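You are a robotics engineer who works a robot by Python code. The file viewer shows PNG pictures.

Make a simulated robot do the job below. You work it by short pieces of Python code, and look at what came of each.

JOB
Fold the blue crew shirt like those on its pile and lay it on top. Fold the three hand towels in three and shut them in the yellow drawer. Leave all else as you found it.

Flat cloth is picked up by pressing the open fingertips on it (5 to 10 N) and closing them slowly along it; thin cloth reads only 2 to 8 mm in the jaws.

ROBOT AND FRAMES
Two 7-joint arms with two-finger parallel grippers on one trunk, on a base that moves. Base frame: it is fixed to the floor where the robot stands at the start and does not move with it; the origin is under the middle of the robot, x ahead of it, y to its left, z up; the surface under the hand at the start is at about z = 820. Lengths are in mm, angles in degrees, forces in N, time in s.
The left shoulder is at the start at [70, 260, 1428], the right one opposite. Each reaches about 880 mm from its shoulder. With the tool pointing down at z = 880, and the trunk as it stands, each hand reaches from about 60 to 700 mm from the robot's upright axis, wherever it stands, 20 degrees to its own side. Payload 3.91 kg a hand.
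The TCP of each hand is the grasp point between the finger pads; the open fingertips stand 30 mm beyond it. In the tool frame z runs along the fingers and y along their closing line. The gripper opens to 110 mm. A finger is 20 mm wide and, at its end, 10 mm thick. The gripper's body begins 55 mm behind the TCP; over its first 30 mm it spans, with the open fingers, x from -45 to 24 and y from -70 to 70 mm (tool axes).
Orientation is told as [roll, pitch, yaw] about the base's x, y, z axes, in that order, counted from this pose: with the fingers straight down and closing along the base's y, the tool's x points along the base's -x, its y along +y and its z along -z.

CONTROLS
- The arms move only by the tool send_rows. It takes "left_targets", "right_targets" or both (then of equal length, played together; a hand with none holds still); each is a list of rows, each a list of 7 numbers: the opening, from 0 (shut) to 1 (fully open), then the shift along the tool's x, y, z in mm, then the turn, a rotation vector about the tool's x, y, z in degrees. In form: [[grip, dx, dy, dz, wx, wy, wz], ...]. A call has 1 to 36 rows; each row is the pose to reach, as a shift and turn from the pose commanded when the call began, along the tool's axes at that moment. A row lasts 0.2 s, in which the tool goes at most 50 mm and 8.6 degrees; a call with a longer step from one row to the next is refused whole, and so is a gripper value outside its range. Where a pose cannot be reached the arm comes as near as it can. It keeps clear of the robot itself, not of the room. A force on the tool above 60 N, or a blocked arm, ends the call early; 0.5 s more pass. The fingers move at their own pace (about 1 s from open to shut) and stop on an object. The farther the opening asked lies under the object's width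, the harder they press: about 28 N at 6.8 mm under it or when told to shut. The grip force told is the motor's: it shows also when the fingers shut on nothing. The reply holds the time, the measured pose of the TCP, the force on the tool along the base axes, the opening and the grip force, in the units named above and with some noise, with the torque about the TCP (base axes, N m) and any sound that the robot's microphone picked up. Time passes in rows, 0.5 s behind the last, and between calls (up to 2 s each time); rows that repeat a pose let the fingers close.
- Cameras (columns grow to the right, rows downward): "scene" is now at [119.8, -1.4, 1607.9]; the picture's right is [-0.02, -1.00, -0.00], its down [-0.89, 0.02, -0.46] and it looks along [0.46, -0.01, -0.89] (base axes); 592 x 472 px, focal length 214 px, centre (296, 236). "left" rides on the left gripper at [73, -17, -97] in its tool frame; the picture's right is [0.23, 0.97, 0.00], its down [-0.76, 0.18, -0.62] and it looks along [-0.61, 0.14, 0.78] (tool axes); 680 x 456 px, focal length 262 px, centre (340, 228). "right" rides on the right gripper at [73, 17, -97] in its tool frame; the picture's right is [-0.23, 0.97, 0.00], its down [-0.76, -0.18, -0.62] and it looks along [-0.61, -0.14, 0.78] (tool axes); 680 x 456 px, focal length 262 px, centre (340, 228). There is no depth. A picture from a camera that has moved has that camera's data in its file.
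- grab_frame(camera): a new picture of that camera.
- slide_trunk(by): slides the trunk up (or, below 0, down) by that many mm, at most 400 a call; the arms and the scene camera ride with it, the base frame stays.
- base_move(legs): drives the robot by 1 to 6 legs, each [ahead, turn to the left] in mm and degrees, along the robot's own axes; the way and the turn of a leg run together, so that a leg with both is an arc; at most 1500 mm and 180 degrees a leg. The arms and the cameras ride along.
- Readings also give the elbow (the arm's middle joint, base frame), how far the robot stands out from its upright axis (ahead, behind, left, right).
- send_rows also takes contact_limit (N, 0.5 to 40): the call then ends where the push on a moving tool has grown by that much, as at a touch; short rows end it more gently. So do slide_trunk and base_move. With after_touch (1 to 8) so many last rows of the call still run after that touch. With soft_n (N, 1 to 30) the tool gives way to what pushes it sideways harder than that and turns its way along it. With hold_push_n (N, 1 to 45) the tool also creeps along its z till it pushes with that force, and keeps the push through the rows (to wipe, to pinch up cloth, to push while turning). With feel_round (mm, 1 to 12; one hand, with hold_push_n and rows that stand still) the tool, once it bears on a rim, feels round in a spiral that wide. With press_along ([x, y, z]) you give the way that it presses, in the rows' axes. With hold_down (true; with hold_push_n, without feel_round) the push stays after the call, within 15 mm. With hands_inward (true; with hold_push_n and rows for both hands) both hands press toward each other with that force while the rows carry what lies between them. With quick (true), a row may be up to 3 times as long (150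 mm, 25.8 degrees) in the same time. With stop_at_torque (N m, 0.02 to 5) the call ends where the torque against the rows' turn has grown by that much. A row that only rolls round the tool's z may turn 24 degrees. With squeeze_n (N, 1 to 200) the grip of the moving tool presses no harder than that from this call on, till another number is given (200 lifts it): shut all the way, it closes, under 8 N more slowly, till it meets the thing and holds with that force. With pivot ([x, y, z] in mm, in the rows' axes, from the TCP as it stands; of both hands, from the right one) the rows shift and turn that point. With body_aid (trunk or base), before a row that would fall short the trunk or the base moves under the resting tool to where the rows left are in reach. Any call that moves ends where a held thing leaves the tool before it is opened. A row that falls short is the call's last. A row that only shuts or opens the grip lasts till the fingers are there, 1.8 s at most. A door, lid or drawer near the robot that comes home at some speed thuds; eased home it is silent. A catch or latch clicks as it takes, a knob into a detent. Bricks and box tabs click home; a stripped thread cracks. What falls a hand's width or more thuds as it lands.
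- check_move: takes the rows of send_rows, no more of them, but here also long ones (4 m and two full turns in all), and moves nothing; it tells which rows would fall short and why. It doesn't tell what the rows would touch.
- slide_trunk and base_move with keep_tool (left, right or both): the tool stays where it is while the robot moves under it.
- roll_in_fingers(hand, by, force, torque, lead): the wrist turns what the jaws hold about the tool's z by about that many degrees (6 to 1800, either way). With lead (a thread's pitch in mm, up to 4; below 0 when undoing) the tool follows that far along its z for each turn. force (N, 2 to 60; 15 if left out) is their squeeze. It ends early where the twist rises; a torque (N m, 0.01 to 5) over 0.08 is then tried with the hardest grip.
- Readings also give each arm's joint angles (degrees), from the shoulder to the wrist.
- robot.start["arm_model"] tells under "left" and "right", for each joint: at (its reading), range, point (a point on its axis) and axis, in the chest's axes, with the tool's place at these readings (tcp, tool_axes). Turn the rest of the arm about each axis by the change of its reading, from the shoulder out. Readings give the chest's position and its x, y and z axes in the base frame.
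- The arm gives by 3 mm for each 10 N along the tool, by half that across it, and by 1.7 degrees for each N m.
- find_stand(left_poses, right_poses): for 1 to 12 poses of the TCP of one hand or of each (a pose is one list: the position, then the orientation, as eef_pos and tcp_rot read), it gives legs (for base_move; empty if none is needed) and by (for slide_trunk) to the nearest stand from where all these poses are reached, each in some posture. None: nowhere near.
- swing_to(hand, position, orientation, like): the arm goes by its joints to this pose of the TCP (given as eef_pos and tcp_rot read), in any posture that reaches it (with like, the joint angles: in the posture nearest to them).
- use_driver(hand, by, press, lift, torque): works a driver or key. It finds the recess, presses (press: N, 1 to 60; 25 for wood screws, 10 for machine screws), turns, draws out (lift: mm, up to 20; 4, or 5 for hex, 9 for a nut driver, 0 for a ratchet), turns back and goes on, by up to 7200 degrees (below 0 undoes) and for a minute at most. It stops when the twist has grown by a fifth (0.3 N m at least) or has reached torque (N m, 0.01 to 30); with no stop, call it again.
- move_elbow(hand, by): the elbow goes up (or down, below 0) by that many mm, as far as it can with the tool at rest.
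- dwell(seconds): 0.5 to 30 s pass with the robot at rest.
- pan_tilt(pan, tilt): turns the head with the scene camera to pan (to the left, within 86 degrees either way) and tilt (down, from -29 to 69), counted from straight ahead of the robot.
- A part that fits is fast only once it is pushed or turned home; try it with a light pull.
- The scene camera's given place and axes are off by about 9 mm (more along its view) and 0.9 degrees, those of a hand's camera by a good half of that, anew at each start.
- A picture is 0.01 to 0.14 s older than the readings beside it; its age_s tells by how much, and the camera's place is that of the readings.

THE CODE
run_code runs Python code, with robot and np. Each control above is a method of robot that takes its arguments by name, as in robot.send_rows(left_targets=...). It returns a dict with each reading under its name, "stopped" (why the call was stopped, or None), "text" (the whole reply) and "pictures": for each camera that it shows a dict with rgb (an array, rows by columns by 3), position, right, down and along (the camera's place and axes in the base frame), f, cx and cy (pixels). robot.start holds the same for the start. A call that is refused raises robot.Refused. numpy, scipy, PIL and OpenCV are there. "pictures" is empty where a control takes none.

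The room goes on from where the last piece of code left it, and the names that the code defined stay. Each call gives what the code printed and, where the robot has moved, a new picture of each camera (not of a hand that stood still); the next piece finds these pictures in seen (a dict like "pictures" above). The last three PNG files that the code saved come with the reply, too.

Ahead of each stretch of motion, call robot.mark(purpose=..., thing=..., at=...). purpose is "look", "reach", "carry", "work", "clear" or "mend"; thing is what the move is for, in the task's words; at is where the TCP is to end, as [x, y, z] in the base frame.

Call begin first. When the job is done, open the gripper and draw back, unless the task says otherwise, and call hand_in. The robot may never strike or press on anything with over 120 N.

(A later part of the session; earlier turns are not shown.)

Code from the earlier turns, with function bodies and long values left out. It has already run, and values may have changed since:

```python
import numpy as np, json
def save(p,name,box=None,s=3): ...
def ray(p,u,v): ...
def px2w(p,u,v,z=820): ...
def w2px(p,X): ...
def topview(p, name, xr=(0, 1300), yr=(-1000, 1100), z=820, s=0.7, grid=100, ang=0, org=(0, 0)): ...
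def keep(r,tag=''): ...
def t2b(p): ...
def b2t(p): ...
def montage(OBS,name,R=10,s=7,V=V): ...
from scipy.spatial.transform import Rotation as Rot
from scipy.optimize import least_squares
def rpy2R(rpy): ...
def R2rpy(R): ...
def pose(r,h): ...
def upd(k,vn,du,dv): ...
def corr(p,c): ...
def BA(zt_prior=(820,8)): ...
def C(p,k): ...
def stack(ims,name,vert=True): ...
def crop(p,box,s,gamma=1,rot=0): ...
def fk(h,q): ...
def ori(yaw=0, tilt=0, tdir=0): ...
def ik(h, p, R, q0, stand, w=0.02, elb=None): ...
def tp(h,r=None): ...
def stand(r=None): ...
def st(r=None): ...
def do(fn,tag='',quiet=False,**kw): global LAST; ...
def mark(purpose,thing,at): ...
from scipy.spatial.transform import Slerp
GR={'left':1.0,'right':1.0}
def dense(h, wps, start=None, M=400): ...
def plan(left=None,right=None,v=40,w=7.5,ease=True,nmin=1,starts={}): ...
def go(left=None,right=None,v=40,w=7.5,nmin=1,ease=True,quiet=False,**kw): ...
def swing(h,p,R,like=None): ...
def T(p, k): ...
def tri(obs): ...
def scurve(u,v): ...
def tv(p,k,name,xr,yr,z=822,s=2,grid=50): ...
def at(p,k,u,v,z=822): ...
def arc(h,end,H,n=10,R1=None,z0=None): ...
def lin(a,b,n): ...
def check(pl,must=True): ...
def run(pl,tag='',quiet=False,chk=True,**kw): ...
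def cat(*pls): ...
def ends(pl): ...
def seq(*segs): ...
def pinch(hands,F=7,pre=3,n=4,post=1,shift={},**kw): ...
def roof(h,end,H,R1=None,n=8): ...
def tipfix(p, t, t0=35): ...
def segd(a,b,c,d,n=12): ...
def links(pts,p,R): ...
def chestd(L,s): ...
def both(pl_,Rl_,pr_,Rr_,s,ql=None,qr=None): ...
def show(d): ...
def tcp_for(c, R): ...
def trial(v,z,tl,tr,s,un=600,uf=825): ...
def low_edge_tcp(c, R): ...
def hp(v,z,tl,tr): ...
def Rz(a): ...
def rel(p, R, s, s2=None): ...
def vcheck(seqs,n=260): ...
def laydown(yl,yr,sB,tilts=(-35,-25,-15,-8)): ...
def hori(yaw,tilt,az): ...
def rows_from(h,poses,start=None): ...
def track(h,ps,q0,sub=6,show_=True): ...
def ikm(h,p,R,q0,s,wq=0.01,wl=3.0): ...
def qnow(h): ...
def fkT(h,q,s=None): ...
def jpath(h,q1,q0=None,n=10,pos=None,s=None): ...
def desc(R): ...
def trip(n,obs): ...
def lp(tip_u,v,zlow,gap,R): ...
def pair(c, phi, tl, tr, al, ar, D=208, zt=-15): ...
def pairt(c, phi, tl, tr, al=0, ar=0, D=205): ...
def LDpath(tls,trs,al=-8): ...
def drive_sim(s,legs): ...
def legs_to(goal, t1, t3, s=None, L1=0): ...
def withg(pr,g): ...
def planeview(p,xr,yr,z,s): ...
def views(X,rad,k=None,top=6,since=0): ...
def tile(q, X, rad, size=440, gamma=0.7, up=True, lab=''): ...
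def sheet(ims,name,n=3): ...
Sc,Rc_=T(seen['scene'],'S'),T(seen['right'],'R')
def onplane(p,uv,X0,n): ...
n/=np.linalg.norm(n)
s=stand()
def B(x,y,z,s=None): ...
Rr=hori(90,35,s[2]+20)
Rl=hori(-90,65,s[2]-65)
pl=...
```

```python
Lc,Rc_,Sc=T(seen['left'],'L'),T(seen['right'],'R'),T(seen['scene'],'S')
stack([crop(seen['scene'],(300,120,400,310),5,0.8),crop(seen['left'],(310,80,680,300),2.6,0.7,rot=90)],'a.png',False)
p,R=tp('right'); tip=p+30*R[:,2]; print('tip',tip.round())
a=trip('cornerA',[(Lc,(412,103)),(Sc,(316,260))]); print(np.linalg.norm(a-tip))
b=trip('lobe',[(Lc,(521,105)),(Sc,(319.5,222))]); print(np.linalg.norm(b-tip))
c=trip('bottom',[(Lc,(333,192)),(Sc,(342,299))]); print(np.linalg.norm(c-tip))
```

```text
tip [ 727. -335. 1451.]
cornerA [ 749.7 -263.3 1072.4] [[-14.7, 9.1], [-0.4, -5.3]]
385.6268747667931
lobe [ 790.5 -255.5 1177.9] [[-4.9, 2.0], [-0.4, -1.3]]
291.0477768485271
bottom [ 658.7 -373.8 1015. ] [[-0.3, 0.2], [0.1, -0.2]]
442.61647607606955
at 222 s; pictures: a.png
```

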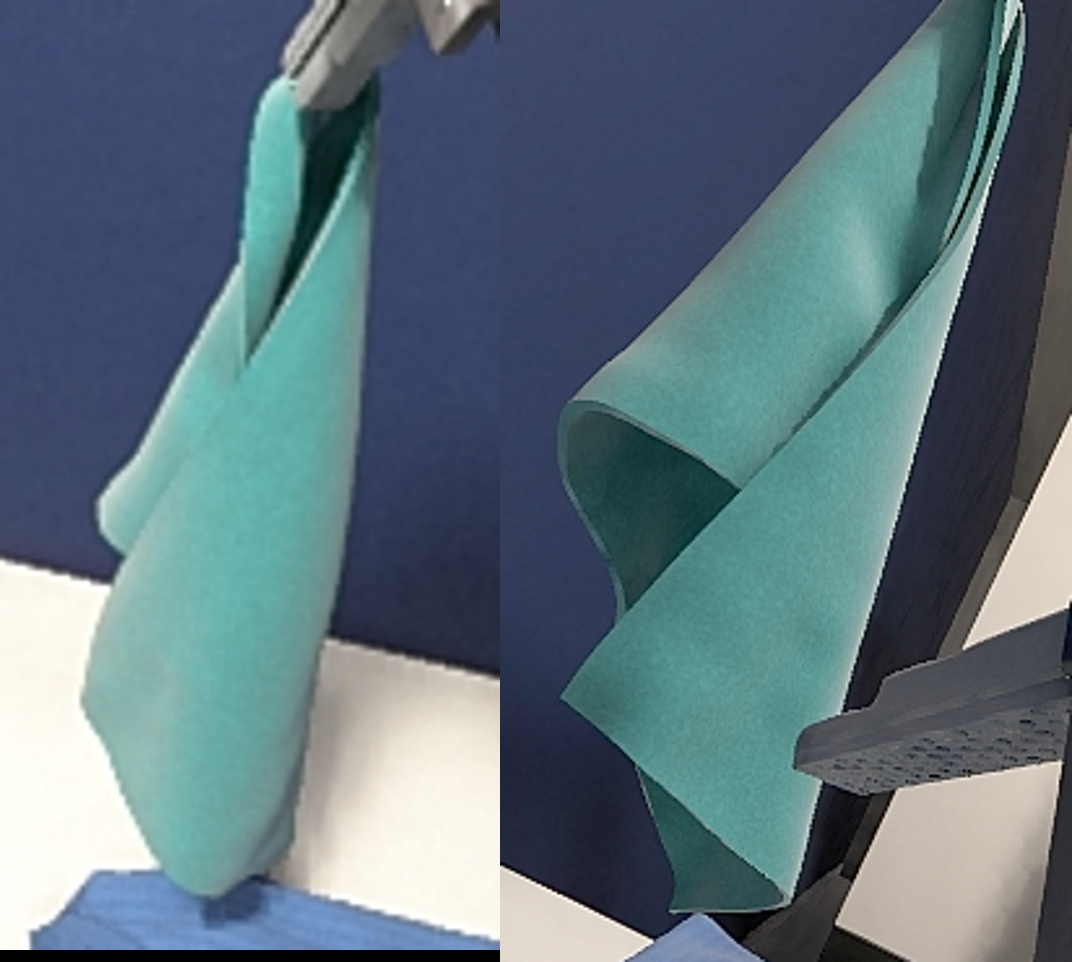

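```python
mark('carry','teal hand towel',(740,110,1470))
s=stand()
def f(x): return drive_sim(s,[[0,x[0]],[x[1],0],[60,-s[2]-x[0]]])[-1,:2]-[185,200]
x=least_squares(f,[75,550]).x; lg=[[0.,float(x[0])],[float(x[1]),0.],[60.,float(-s[2]-x[0])]]; print(lg)
if s[2]+x[0]>90:
    def f(x): return drive_sim(s,[[0,x[0]],[x[1],0],[0,-s[2]-x[0]]])[-1,:2]-[185,200]
    x=least_squares(f,[75,550]).x; lg=[[0.,float(x[0])],[float(x[1]),0.],[0.,float(-s[2]-x[0])]]; print(lg)
do('base_move',legs=lg)
```

```text
[[0.0, 76.23166939445471], [555.9847794061649, 0.0], [60.0, -91.43166939445472]]
[[0.0, 72.51595567491329], [594.832503779625, 0.0], [0.0, -87.71595567491329]]
t 228.0 stopped stopped in leg 1: the robot was blocked (the scanner: something stands in the base's way); the commanded pose is now the measured one stand [ 160.9 -394.3   31.6 1378.6]
  left [ 510.2   -5.8 1099.6] [  65.3    0.  -123.8] F [ 2.  -0.2  0.3] gap 48.5 gf 0.1 elb [ 114.  232. 1292.] q [70.0, 57.0, -100.0, 118.0, -6.0, -3.0, -23.0]
  right [ 676.5 -193.6 1474.9] [-35.1   0.2 141.6] F [ 0.4  0.4 -0.9] gap 2.9 gf 28.4 elb [ 612. -548. 1657.] q [141.0, 21.0, -101.0, 101.0, -70.0, 16.0, 66.0]
   stops so far: 1 | stopped in leg 1: the robot was blocked (the scanner: something stands in the base's way); the commanded pose is now the measured one
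at 228 s; pictures: scene, right, left
```

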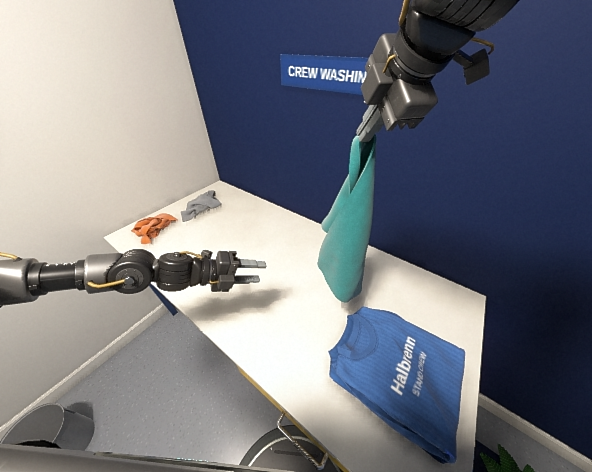

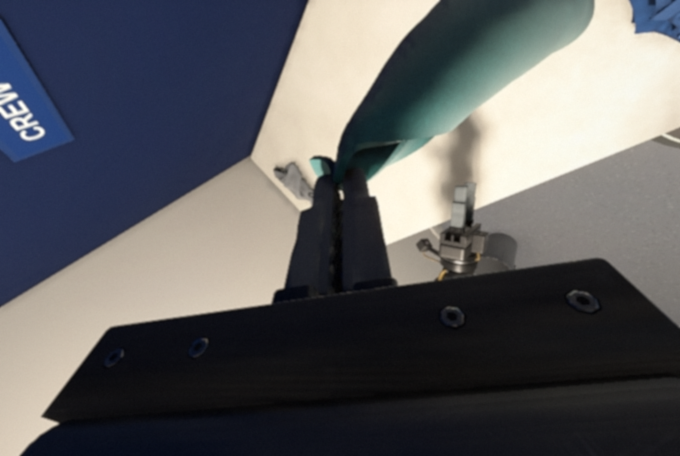

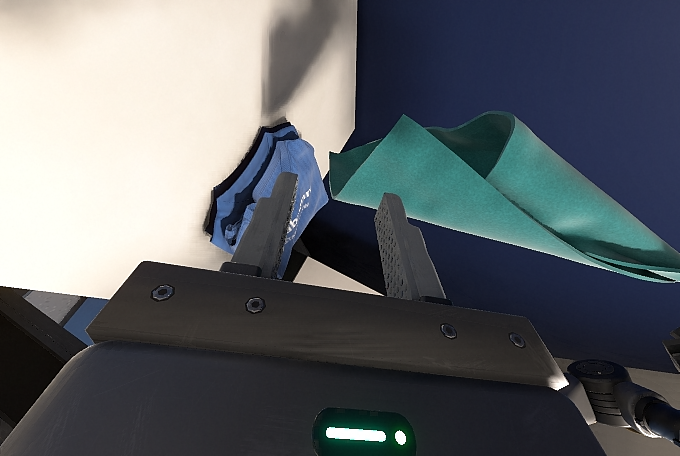

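```python
s=stand()
def f(x): return drive_sim(s,[[-100,0],[0,x[0]],[x[1],0],[0,-s[2]-x[0]]])[-1,:2]-[185,200]
x=least_squares(f,[50,600]).x; lg=[[-100.,0.],[0.,float(x[0])],[float(x[1]),0.],[0.,float(-s[2]-x[0])]]; print(lg)
do('base_move',legs=lg)
```

```text
[[-100.0, 0.0], [0.0, 48.81275097962191], [655.8257036450901, 0.0], [0.0, -80.4127509796219]]
t 239.6 stopped None stand [ 188.8  209.7   -0.5 1378.6]
  left [ 690.2  354.2 1099.4] [  65.4   -0.1 -155.8] F [ 1.1 -1.3  1.1] gap 48.5 gf 0.3 elb [ 481.  766. 1292.] q [69.0, 57.0, -99.0, 118.0, -6.0, -3.0, -23.0]
  right [ 732.4  107.8 1475.3] [-35.    0.4 109.3] F [ 0.5 -0.  -1. ] gap 2.5 gf 28.4 elb [ 490. -158. 1658.] q [141.0, 20.0, -101.0, 101.0, -70.0, 16.0, 66.0]
   stops so far: 1
at 240 s; pictures: scene, right, left
```

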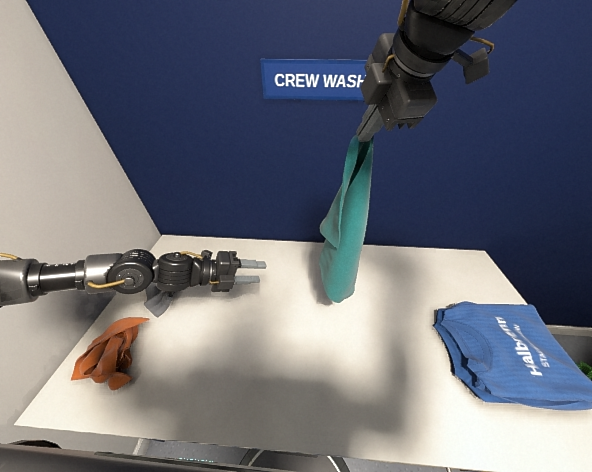

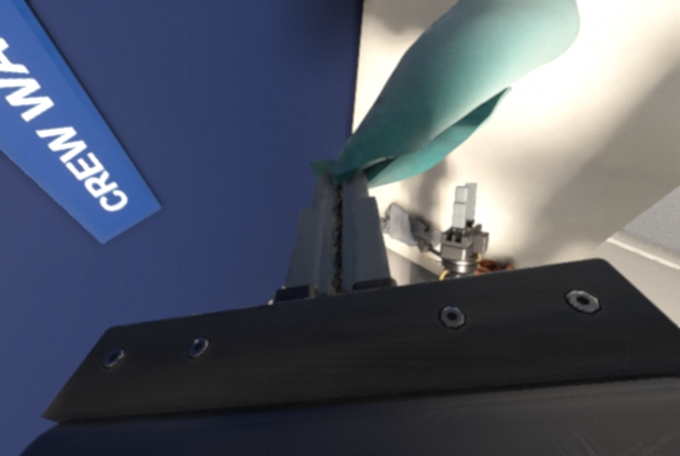

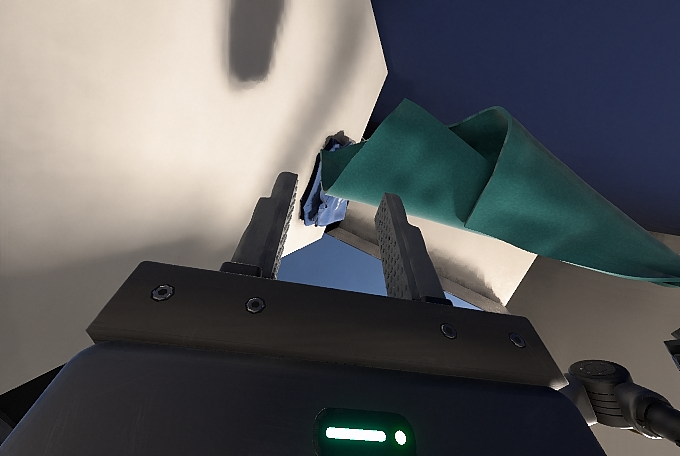

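```python
def snap(*cams):
    out=[]
    for c in cams: out.append(T(robot.grab_frame(camera=c)['pictures'][c],c))
    return out if len(out)>1 else out[0]
Sc,Lc,Rc_=snap('scene','left','right')
stack([crop(Sc,(300,120,400,310),5,0.7),crop(Lc,(310,80,680,300),2.6,0.55,rot=90)],'a.png',False)
stack([crop(Rc_,(320,0,600,200),4,0.6)],'b.png')
```

```text
at 244 s; pictures: a.png, b.png
```

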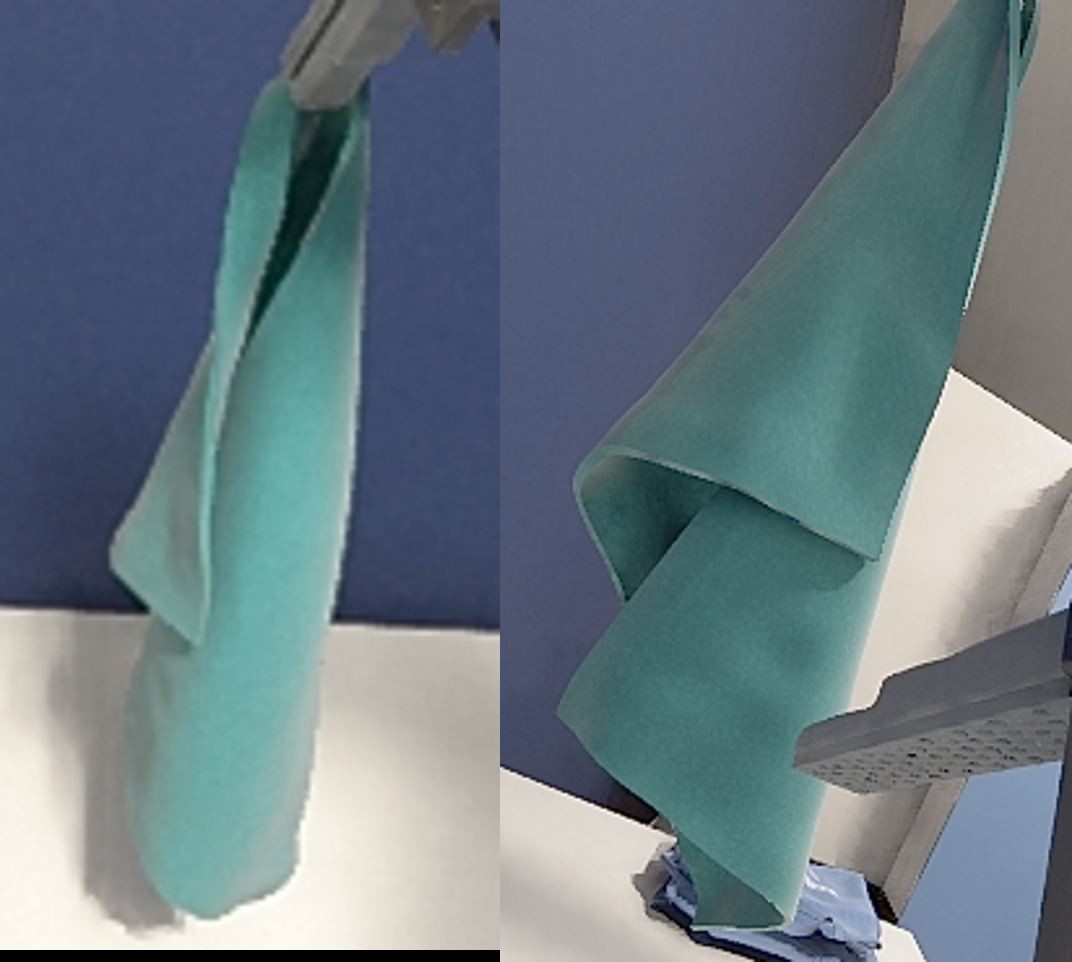

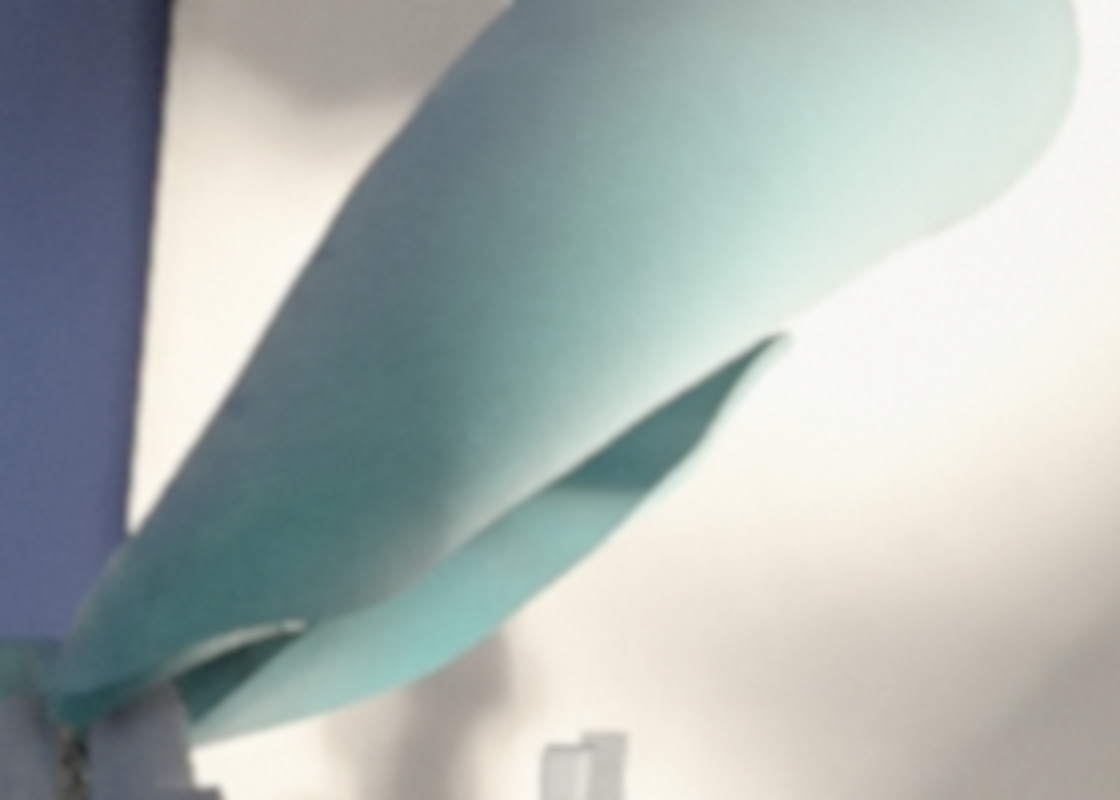

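```python
p,R=tp('right'); tip=p+30*R[:,2]; print('tip',tip.round())
Bc=trip('B',[(Lc,(465,226)),(Sc,(340,248.7)),(Rc_,(517,83.5))]); print(np.linalg.norm(Bc-tip))
def epi(X0cam,uv,cam2,poly):
    # point on the ray (cam, uv) whose image in cam2 lies on the polyline
    d=ray(X0cam,*uv); d/=np.linalg.norm(d); ts=np.linspace(80,900,3000); X=X0cam['position']+ts[:,None]*d; q=w2px(cam2,X)[0]
    poly=np.array(poly,float); pts=np.concatenate([a+(b-a)*np.linspace(0,1,60)[:,None] for a,b in zip(poly[:-1],poly[1:])])
    D=np.linalg.norm(q[:,None]-pts[None],axis=2).min(1); i=D.argmin(); return X[i],D[i]
low=[(340,248.7),(334,244.5),(328,239),(322,233)]; side=[(340,248.7),(341.5,235),(341.5,215),(344,195),(351,170)]
for uv in [(480,195),(494,166)]: print('low',*[np.round(x,1) for x in epi(Lc,uv,Sc,low)])
for uv in [(495,238),(535,253),(580,265)]: print('side',*[np.round(x,1) for x in epi(Lc,uv,Sc,side)])
print('inner cone near B',epi(Lc,(455,226),Sc,[(350,230),(350,270)]))
```

```text
tip [ 749.  113. 1451.]
B [ 703.5  121.5 1197. ] [[-2.3, 0.8], [0.5, -0.7], [-1.7, 1.4]]
257.82436835483395
low [ 744.6  152.7 1190.7] 0.0
low [ 775.6  166.  1186.6] 1.9
side [ 706.6  124.3 1235.2] 0.1
side [ 709.   130.5 1278.6] 0.1
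side [ 716.3  132.8 1322.4] 0.1
inner cone near B (array([ 699.29030395,   97.76118398, 1192.76765402]), np.float64(0.13626689390745883))
at 244 s; pictures: none, as the robot has not moved
```

```python
Rr=hori(90,35,-12); tipR=np.array([745,235,1440.])
Bp=tipR+Rz(-32)@(Bc-tip); print(Bp)
Rl=hori(0,88,-8)
pl=plan(right=[(tcp_for(tip*.8+tipR*.2,hori(90,35,14)),hori(90,35,14)),(tcp_for(tipR,Rr),Rr)],left=[((625,370,1140),hori(-50,75,-40),0.5),(tcp_for(Bp+[-75,12,14],Rl),Rl,0.5)],v=20,w=6.5)
mark('reach','teal hand towel',Bp)
run(pl)
Sc,Lc,Rc_=snap('scene','left','right')
```

```text
[ 710.95363816  265.90287272 1186.30872577]
check n=20: left hand would fall short: row 13, 14, 15, 16, 17, 18, 19, 20 (row 13: joint 4 at its end (1 is at the shoulder); short by 11.0 mm and 6.0 degrees; the last pose is in reach with the trunk moved by 50.0 mm; with body_aid the robot looks for a place from which the rows are in reach)
Traceback (most recent call last):
  File "code96", line 7, in <module>
    run(pl)
    ~~~^^^^
  File "code24", line 10, in run
    if chk: check(pl)
            ~~~~~^^^^
  File "code24", line 7, in check
    if must and not ok: raise RuntimeError('not in reach')
                        ^^^^^^^^^^^^^^^^^^^^^^^^^^^^^^^^^^
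RuntimeError: not in reach
at 245 s; pictures: scene
```

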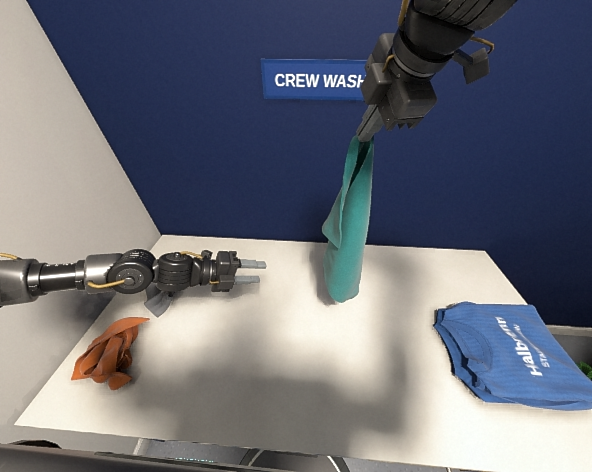

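```python
Rr=hori(90,35,-22); tipR=np.array([850,215,1435.])
Bp=tipR+Rz(-42)@(Bc-tip); print(Bp)
Rl=hori(0,88,-16)
pl=plan(right=[(tcp_for(tipR,Rr),Rr)],left=[((680,350,1140),hori(-50,75,-42),0.5),(tcp_for(Bp+[-75,20,14],Rl),Rl,0.5)],v=20,w=6.5)
mark('reach','teal hand towel',Bp)
run(pl)
Sc,Lc,Rc_=snap('scene','left','right')
```

```text
[ 821.83710643  251.34547733 1181.30872577]
check n=19: right hand would fall short: row 16, 17, 18, 19 (row 16: the arm would meet the robot's body; short by 3.0 mm and 1.0 degrees; no clear posture reaches the last pose from here; it does with the base 100.0 mm ahead and 0.0 to the left; it does with the tool turned by [14.0, 2.0, 6.0] degrees about the base axes; with body_aid the robot looks for a place from which the rows are in reach)
Traceback (most recent call last):
  File "code97", line 7, in <module>
    run(pl)
    ~~~^^^^
  File "code24", line 10, in run
    if chk: check(pl)
            ~~~~~^^^^
  File "code24", line 7, in check
    if must and not ok: raise RuntimeError('not in reach')
                        ^^^^^^^^^^^^^^^^^^^^^^^^^^^^^^^^^^
RuntimeError: not in reach
at 245 s; pictures: scene
```

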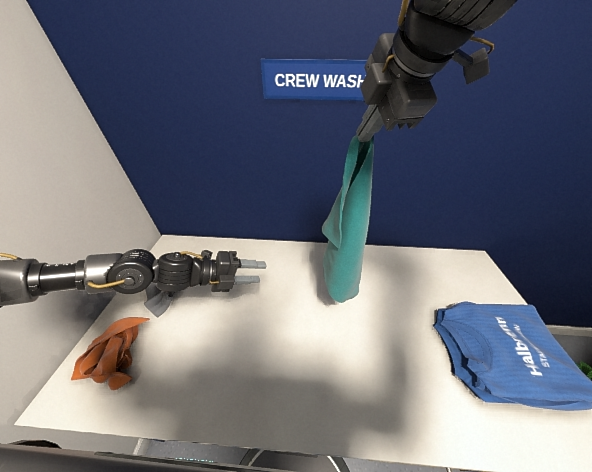

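```python
for tipR in ([840,160,1415.],[830,130,1410.]):
    tipR=np.array(tipR); Rr=hori(90,35,-22)
    Bp=tipR+Rz(-42)@(Bc-tip); print(Bp)
    Rl=hori(0,88,-18)
    pl=plan(right=[(tcp_for(tipR,Rr),Rr)],left=[((675,320,1130),hori(-50,75,-42),0.5),(tcp_for(Bp+[-75,22,14],Rl),Rl,0.5)],v=20,w=6.5)
    if check(pl,False):
        mark('reach','teal hand towel',Bp); run(pl,chk=False); break
```

```text
[ 811.83710643  196.34547733 1161.30872577]
check n=19: every row is in reach
t 249.8 stopped None stand [ 189.   209.2   -0.5 1379.3]
  left [ 709.1  226.2 1176.5] [  2.3 -87.8 -20.2] F [ 3.  -3.6 -2.1] gap 54.5 gf 0.1 elb [ 450.  509. 1052.] q [29.0, 11.0, -74.0, 124.0, 69.0, -43.0, -14.0]
  right [ 823.7  164.9 1439.2] [-35.    0.2  68.1] F [ 0.1 -0.1 -0.7] gap 2.5 gf 28.7 elb [ 512.   48. 1642.] q [139.0, -12.0, -126.0, 66.0, -73.0, 27.0, 92.0]
   left joints allow a turn about the tool's z of: [160.0, -190.0] | right joints allow a turn about the tool's z of: [80.0, -70.0] | stops so far: 1
at 250 s; pictures: scene, right, left
```

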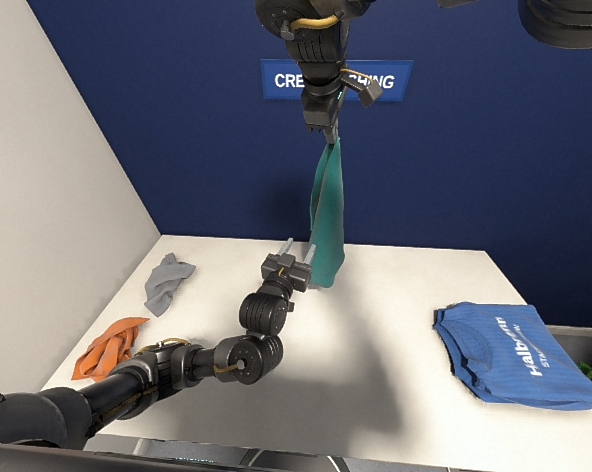

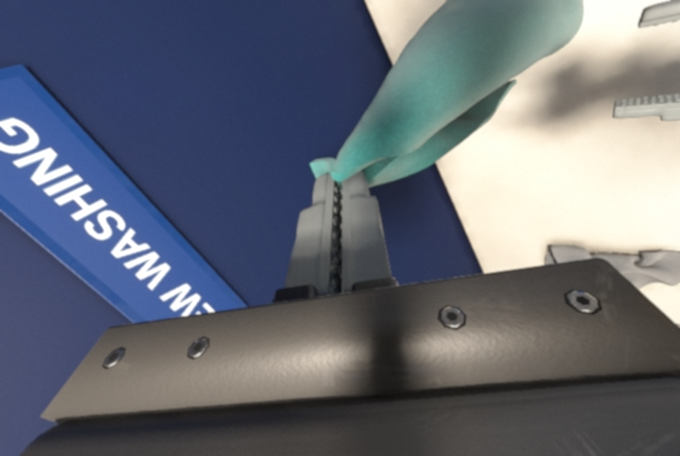

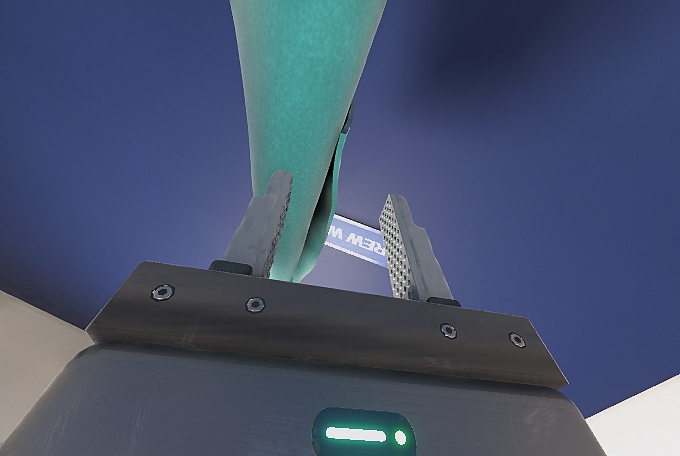

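```python
Sc,Lc,Rc_=snap('scene','left','right')
stack([crop(Lc,(280,70,400,290),4,0.8),crop(Rc_,(400,40,560,200),4,0.8),crop(Sc,(290,170,360,270),6,0.7)],'a.png',False)
for c in (Lc,Rc_,Sc): print(w2px(c,Bp)[0].round())
```

```text
[344. 135.]
[515.  85.]
[310. 229.]
at 251 s; pictures: a.png
```

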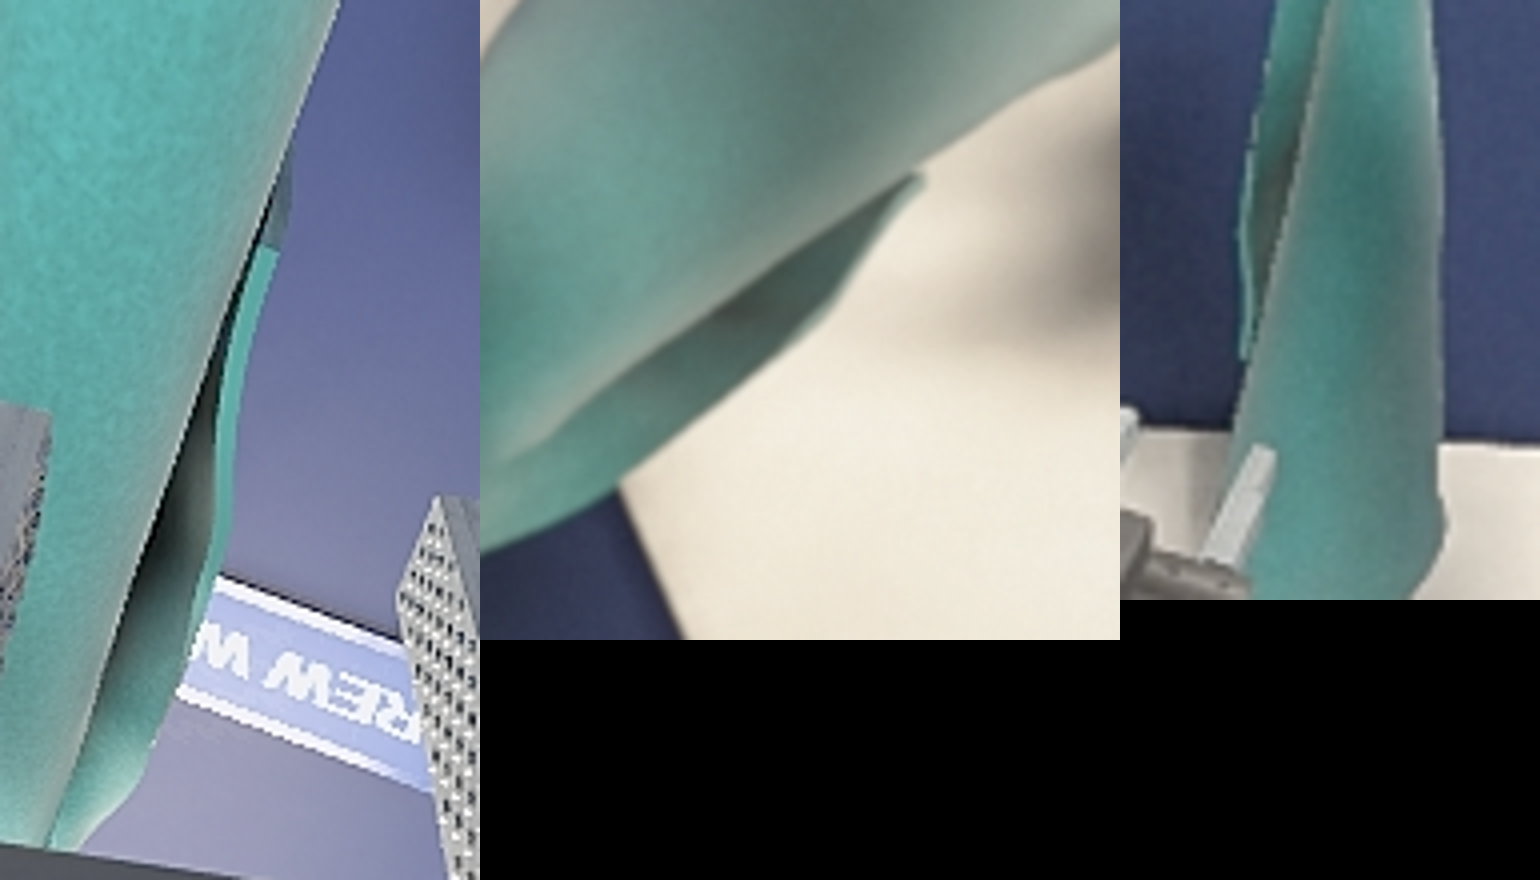

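```python
Bc=trip('B',[(Lc,(347,132)),(Sc,(310.7,229.7)),(Rc_,(511,83.5))])
for uv in [(339,155),(336,175),(336.5,200)]: print(*[np.round(x,1) for x in epi(Lc,uv,Rc_,[(511,83.5),(500,98),(486,120),(460,143),(435,160)])])
Rl=hori(0,88,-16); d=Rl[:,2]; nl=Rz(-16)@[0,1,0]
def lt(dep,dz,gap,off=5): return (tcp_for(Bc+d*dep+nl*(gap/2-off)+[0,0,dz],Rl),Rl,gap/110)
pl=seq(dict(left=[lt(-35,36,36),lt(-8,36,36)],v=15,ease=False),dict(left=[lt(14,32,36),lt(27,13,36)],v=8,ease=False))
run(pl)
```

```text
B [ 814.9  195.4 1158.3] [[-2.1, -2.1], [-0.1, -0.4], [1.2, 1.4]]
[ 818.2  194.7 1180.6] 0.1
[ 820.1  195.9 1199.8] 0.1
[ 825.5  201.1 1227. ] 0.2
check n=12: every row is in reach
t 254.2 stopped None stand [ 189.   209.2   -0.5 1378.5]
  left [ 816.2  209.  1171.6] [  4.4 -88.  -20.5] F [ 3.  -3.5 -1.7] gap 35.5 gf 0.0 elb [ 512.  511. 1097.] q [40.0, 11.0, -71.0, 103.0, 50.0, -44.0, 14.0]
  right [ 824.2  165.1 1439.8] [-34.9   0.2  68.1] F [ 0.2 -0.2 -0.8] gap 2.5 gf 27.8 elb [ 511.   49. 1641.] q [139.0, -12.0, -126.0, 65.0, -73.0, 27.0, 92.0]
   left joints allow a turn about the tool's z of: [230.0, -150.0] | stops so far: 1
at 255 s; pictures: scene, left
```

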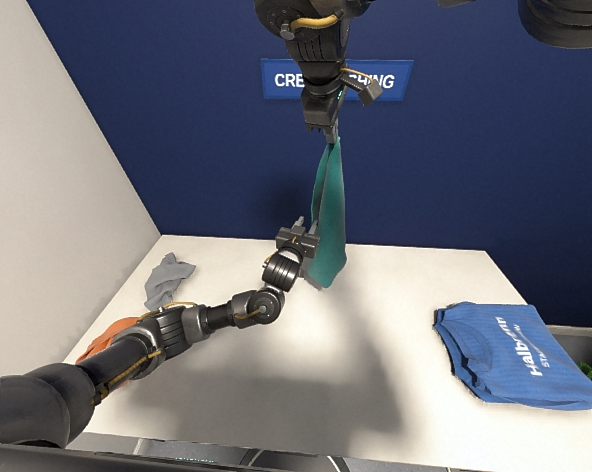

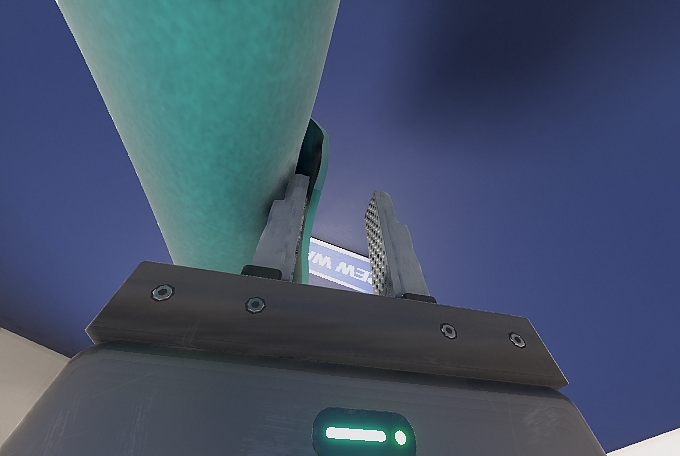

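```python
p,R=tp('left')
run({'left':[(p-nl*dv,R,g_) for dv,g_ in [(3,.15),(7,0),(8,0),(8,0),(8,0)]]},chk=False,squeeze_n=25)
def tips(h): p,R=tp(h); return p+30*R[:,2]
print(tips('left'),tips('right'),np.linalg.norm(tips('left')-tips('right')))
Rl0=tp('left')[1]; Rr0=tp('right')[1]
Rl1=hori(-90,35,0); Rr1=hori(90,35,0)
sl=Slerp([0,1],Rot.from_matrix([Rl0,Rl1])); sr=Slerp([0,1],Rot.from_matrix([Rr0,Rr1]))
Lw=[];Rw=[]; r0=tips('right'); r1=np.array([860,90,1300.]); d0=tips('left')-r0; D0=np.linalg.norm(d0); a0=np.degrees(np.arctan2(d0[1],-d0[2]))
for f in (.25,.5,.75,1):
    a=np.radians(a0+(90-a0)*f); r=r0+(r1-r0)*f; D=D0+(232-D0)*min(1,f*2)
    Lw.append((tcp_for(r+[0,D*np.sin(a),-D*np.cos(a)],sl(f).as_matrix()),sl(f).as_matrix())); Rw.append((tcp_for(r,sr(f).as_matrix()),sr(f).as_matrix()))
pl=plan(left=Lw,right=Rw,v=30,w=7.5)
mark('work','teal hand towel',Lw[-1][0])
run(pl)
```

```text
t 259.0 stopped None stand [ 188.9  209.    -0.5 1378.5]
  left [ 813.9  201.3 1171.8] [  3.2 -88.2 -19.3] F [ 3.3 -3.2 -1.7] gap 3.0 gf 28.0 elb [ 511.  504. 1095.] q [40.0, 10.0, -71.0, 102.0, 51.0, -44.0, 13.0]
  right [ 824.1  165.  1439.8] [-34.9   0.2  68.1] F [ 0.2 -0.2 -0.9] gap 2.5 gf 28.0 elb [ 511.   49. 1641.] q [139.0, -12.0, -126.0, 65.0, -73.0, 27.0, 92.0]
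   left joints allow a turn about the tool's z of: [230.0, -150.0] | stops so far: 1
[ 842.74666739  193.03145528 1170.85914653] [ 839.99239163  158.49878408 1415.19559362] 246.78004537045686
check n=14: every row is in reach
t 263.8 stopped None stand [ 189.1  209.5   -0.5 1379.3]
  left [ 843.   321.6 1324.2] [ 34.9  -0.3 -90. ] F [ 1.6 -2.3 -0.7] gap 3.0 gf 28.2 elb [ 606.  538. 1522.] q [113.0, 16.0, -93.0, 88.0, -83.0, -11.0, 72.0]
  right [ 843.    91.  1324.4] [-35.   -0.4  89.7] F [ 0.3  0.  -0.6] gap 2.5 gf 28.1 elb [ 555.  -92. 1610.] q [130.0, 9.0, -126.0, 92.0, -55.0, 4.0, 82.0]
   left joints allow a turn about the tool's z of: [260.0, -100.0] | right joints allow a turn about the tool's z of: [100.0, -260.0] | stops so far: 1
at 264 s; pictures: scene, right, left
```

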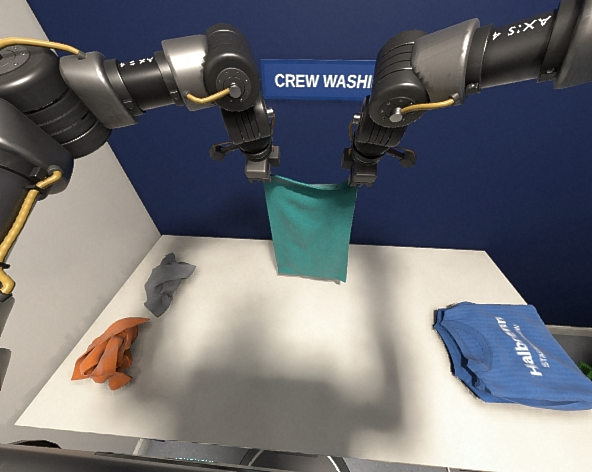

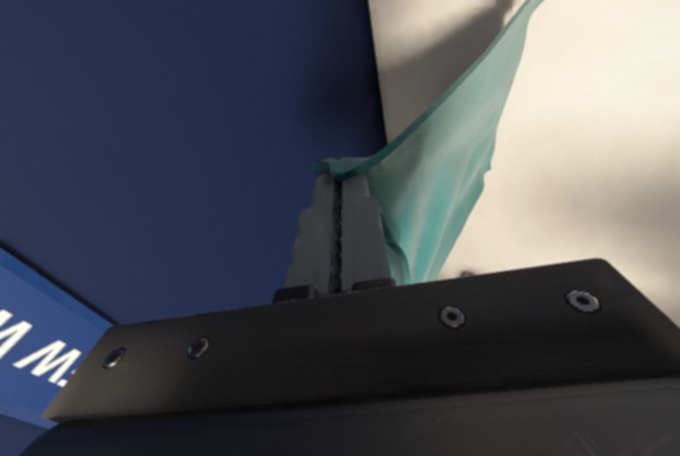

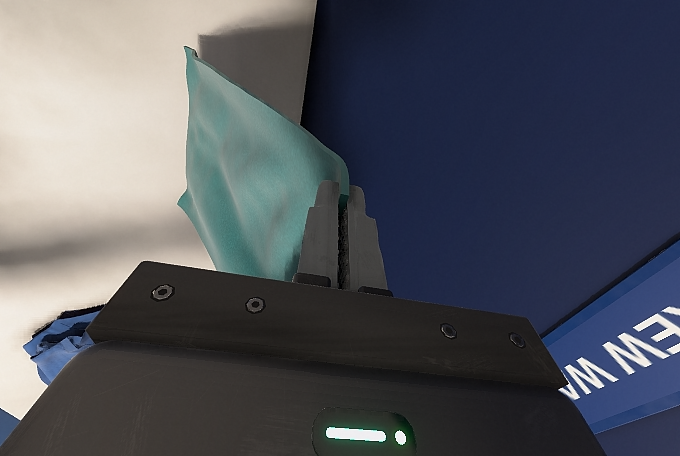

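```python
Lc,Rc_,Sc=T(seen['left'],'L'),T(seen['right'],'R'),T(seen['scene'],'S')
stack([crop(Sc,(240,150,390,300),6,0.8)],'a.png')
a=trip('botL',[(Lc,(184,46)),(Sc,(277.5,274))]); b=trip('botR',[(Lc,(177,204)),(Sc,(345,282))]); print(np.linalg.norm(a-b),tips('left')-a,tips('right')-b)
```

```text
botL [866.5 316.  864. ] [[-1.5, -2.4], [0.7, -0.4]]
botR [817.6  51.5 901.4] [[-0.5, -0.4], [0.2, -0.2]]
271.52872679682275 [ -6.35323185   5.5520434  435.64460886] [ 42.65113309  39.60126575 398.3876388 ]
at 264 s; pictures: a.png
```

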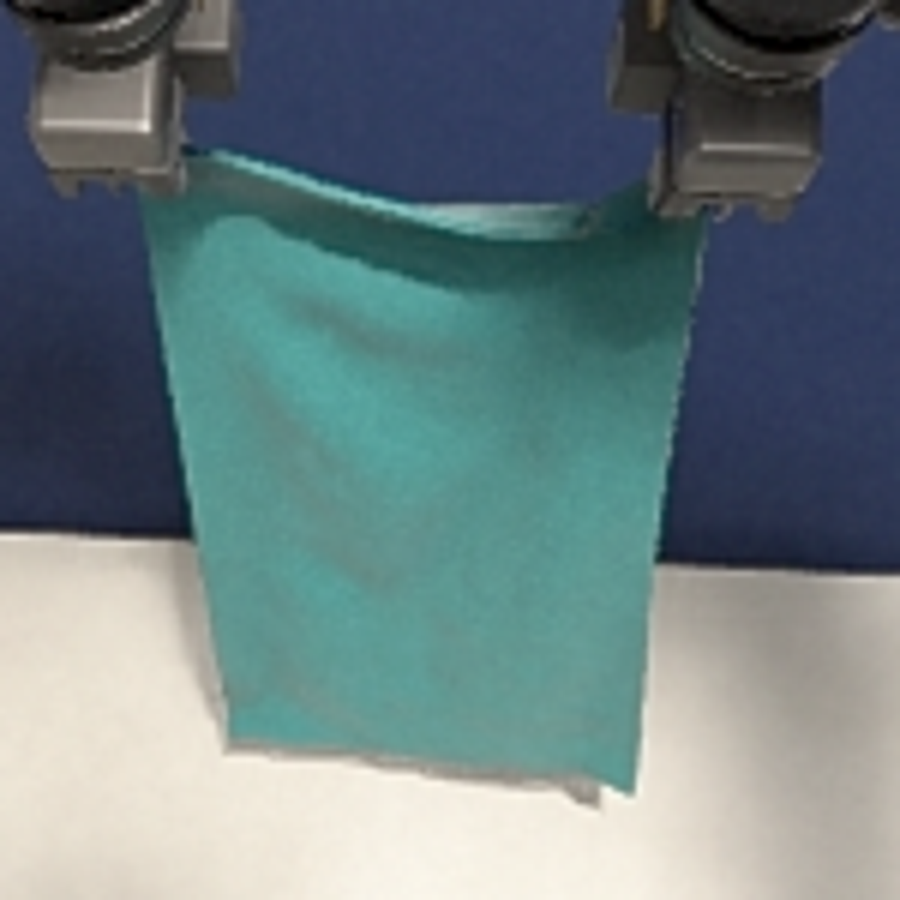

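```python
st()
```

```text
t 263.8 stopped None stand [ 189.1  209.5   -0.5 1379.3]
  left [ 843.   321.6 1324.2] [ 34.9  -0.3 -90. ] F [ 1.6 -2.3 -0.7] gap 3.0 gf 28.2 elb [ 606.  538. 1522.] q [113.0, 16.0, -93.0, 88.0, -83.0, -11.0, 72.0]
  right [ 843.    91.  1324.4] [-35.   -0.4  89.7] F [ 0.3  0.  -0.6] gap 2.5 gf 28.1 elb [ 555.  -92. 1610.] q [130.0, 9.0, -126.0, 92.0, -55.0, 4.0, 82.0]
   left joints allow a turn about the tool's z of: [260.0, -100.0] | right joints allow a turn about the tool's z of: [100.0, -260.0] | stops so far: 1
at 264 s; pictures: none, as the robot has not moved
```

```python
Sx,Lx,Rx=snap('scene','left','right')
from PIL import Image
Image.fromarray(Sx['rgb']).resize((1184,944),Image.LANCZOS).save('a.png')
stack([Image.fromarray(Lx['rgb']),Image.fromarray(Rx['rgb'])],'b.png',False)
```

```text
at 267 s; pictures: a.png, b.png
```

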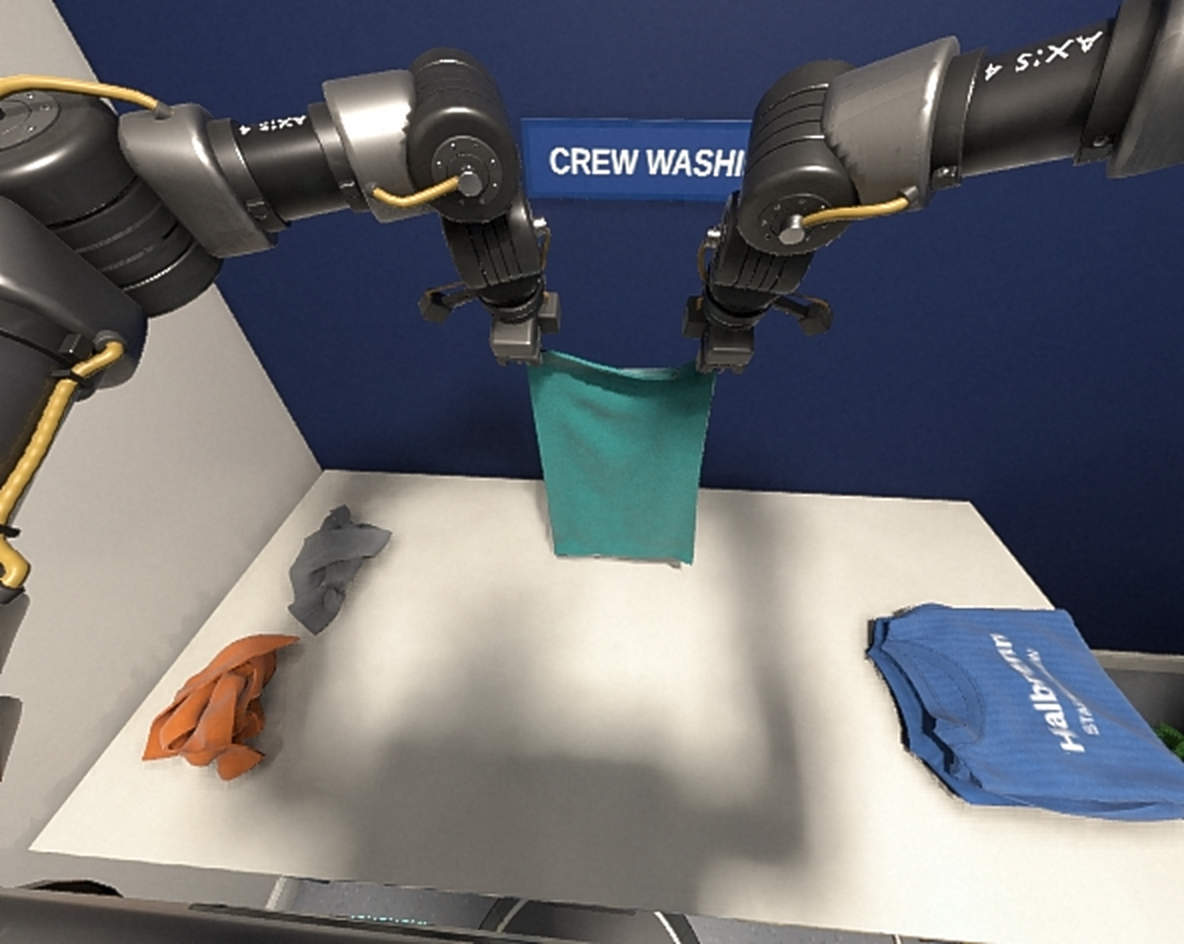

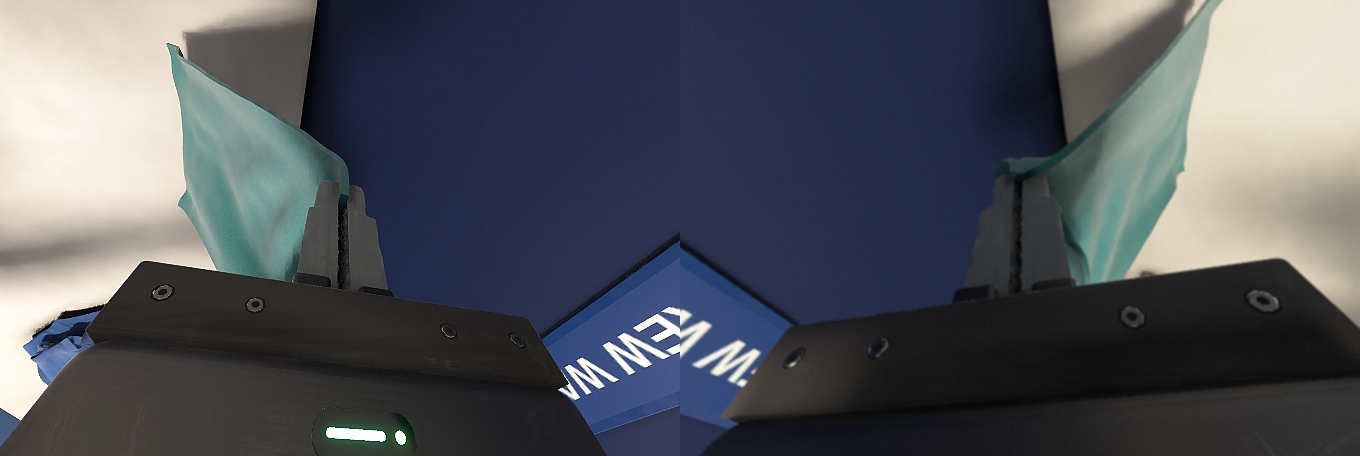

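```python
def two(ul,zl,t,du,dz,vc,D,g=0,al=0,ar=0):
    Rl=hori(-90,t,al); Rr=hori(90,t,ar)
    return (tcp_for([ul,vc+D/2,zl],Rl),Rl,g),(tcp_for([ul+du,vc-D/2,zl+dz],Rr),Rr,g)
print(tips('left'),tips('right'),GR)
W=[two(895,1285,35,0,-25,206,233),two(900,1265,35,0,-33,206,234),two(868,1235,32,2,-33,206,234),two(760,1160,25,5,-33,206,234),two(640,1070,17,9,-32,206,234),two(530,985,8,14,-30,206,234),two(455,935,0,19,-28,206,234)]
pl=plan(left=[w[0] for w in W],right=[w[1] for w in W],v=32)
check(pl)
mark('work','teal hand towel',W[-1][0][0])
r=run(pl,chk=False)
```

```text
[ 860.18769925  321.50824455 1299.595781  ] [ 860.24583979   91.12066078 1299.82603754] {'left': np.float64(0.0), 'right': np.float64(0.0)}
check n=21: every row is in reach
t 271.3 stopped None stand [ 188.8  208.1   -0.5 1378.3]
  left [454.5 323.1 964.9] [  0.3   0.2 -89.8] F [ 0.1 -1.3 -0.5] gap 3.0 gf 28.1 elb [ 634.  452. 1312.] q [83.0, 2.0, -126.0, 135.0, -69.0, -30.0, 131.0]
  right [474.7  84.9 936. ] [-0.4  0.1 90.5] F [-0.   1.4 -0.1] gap 2.5 gf 27.9 elb [ 627.  -67. 1299.] q [81.0, 6.0, -128.0, 128.0, -64.0, -31.0, 117.0]
   left joints allow a turn about the tool's z of: [300.0, -40.0] | right joints allow a turn about the tool's z of: [50.0, -290.0] | stops so far: 1
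at 271 s; pictures: scene, right, left
```

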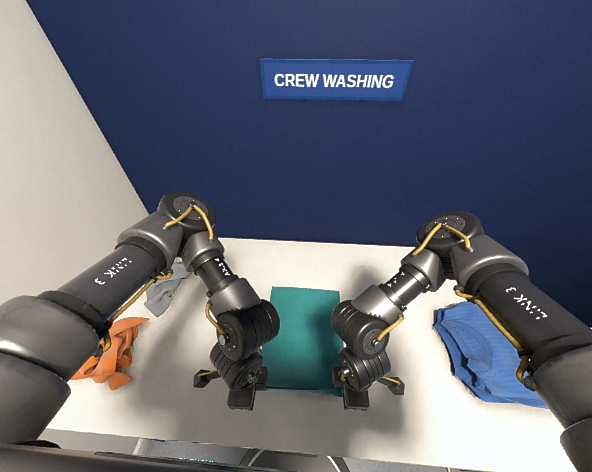

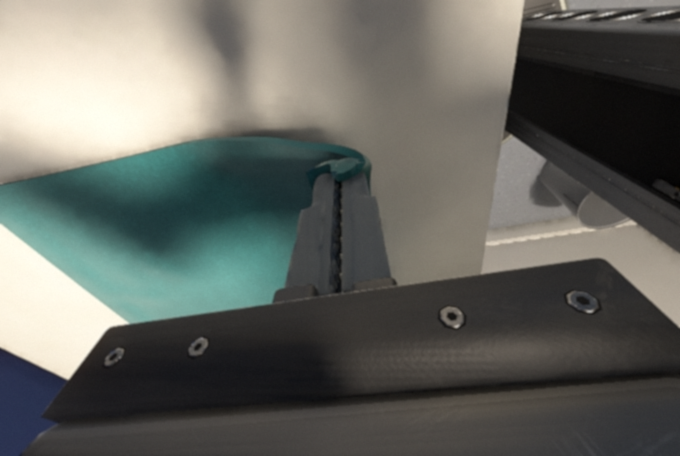

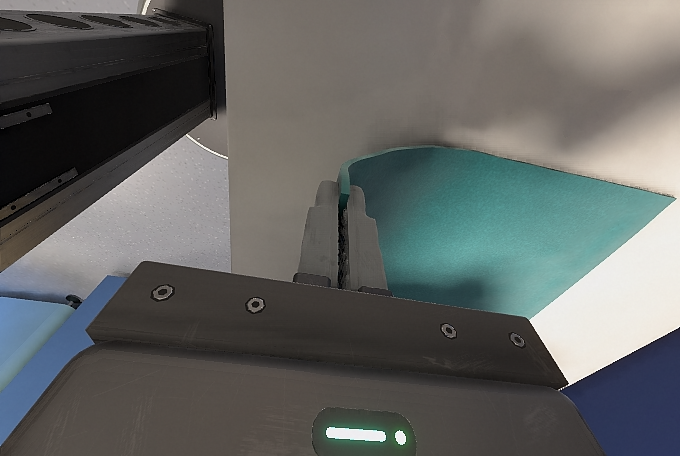

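```python
S,L,R_=T(seen['scene'],'S'),T(seen['left'],'L'),T(seen['right'],'R')
tv(seen['scene'],'S','a.png',(380,950),(0,420),z=823,s=1.6,grid=50)
tv(seen['left'],'L','b.png',(380,950),(0,420),z=823,s=1.6,grid=50)
tv(seen['right'],'R','c.png',(380,950),(0,420),z=823,s=1.6,grid=50)
stack([Image.open('a.png'),Image.open('b.png'),Image.open('c.png')],'a.png',False)
stack([crop(seen['right'],(260,110,420,230),5),crop(seen['left'],(280,120,440,240),5)],'b.png',False)
import os; os.remove('c.png')
print(px2w(L,676,197,823))
```

```text
[831.28381154 341.14571741 823.        ]
at 271 s; pictures: b.png
```

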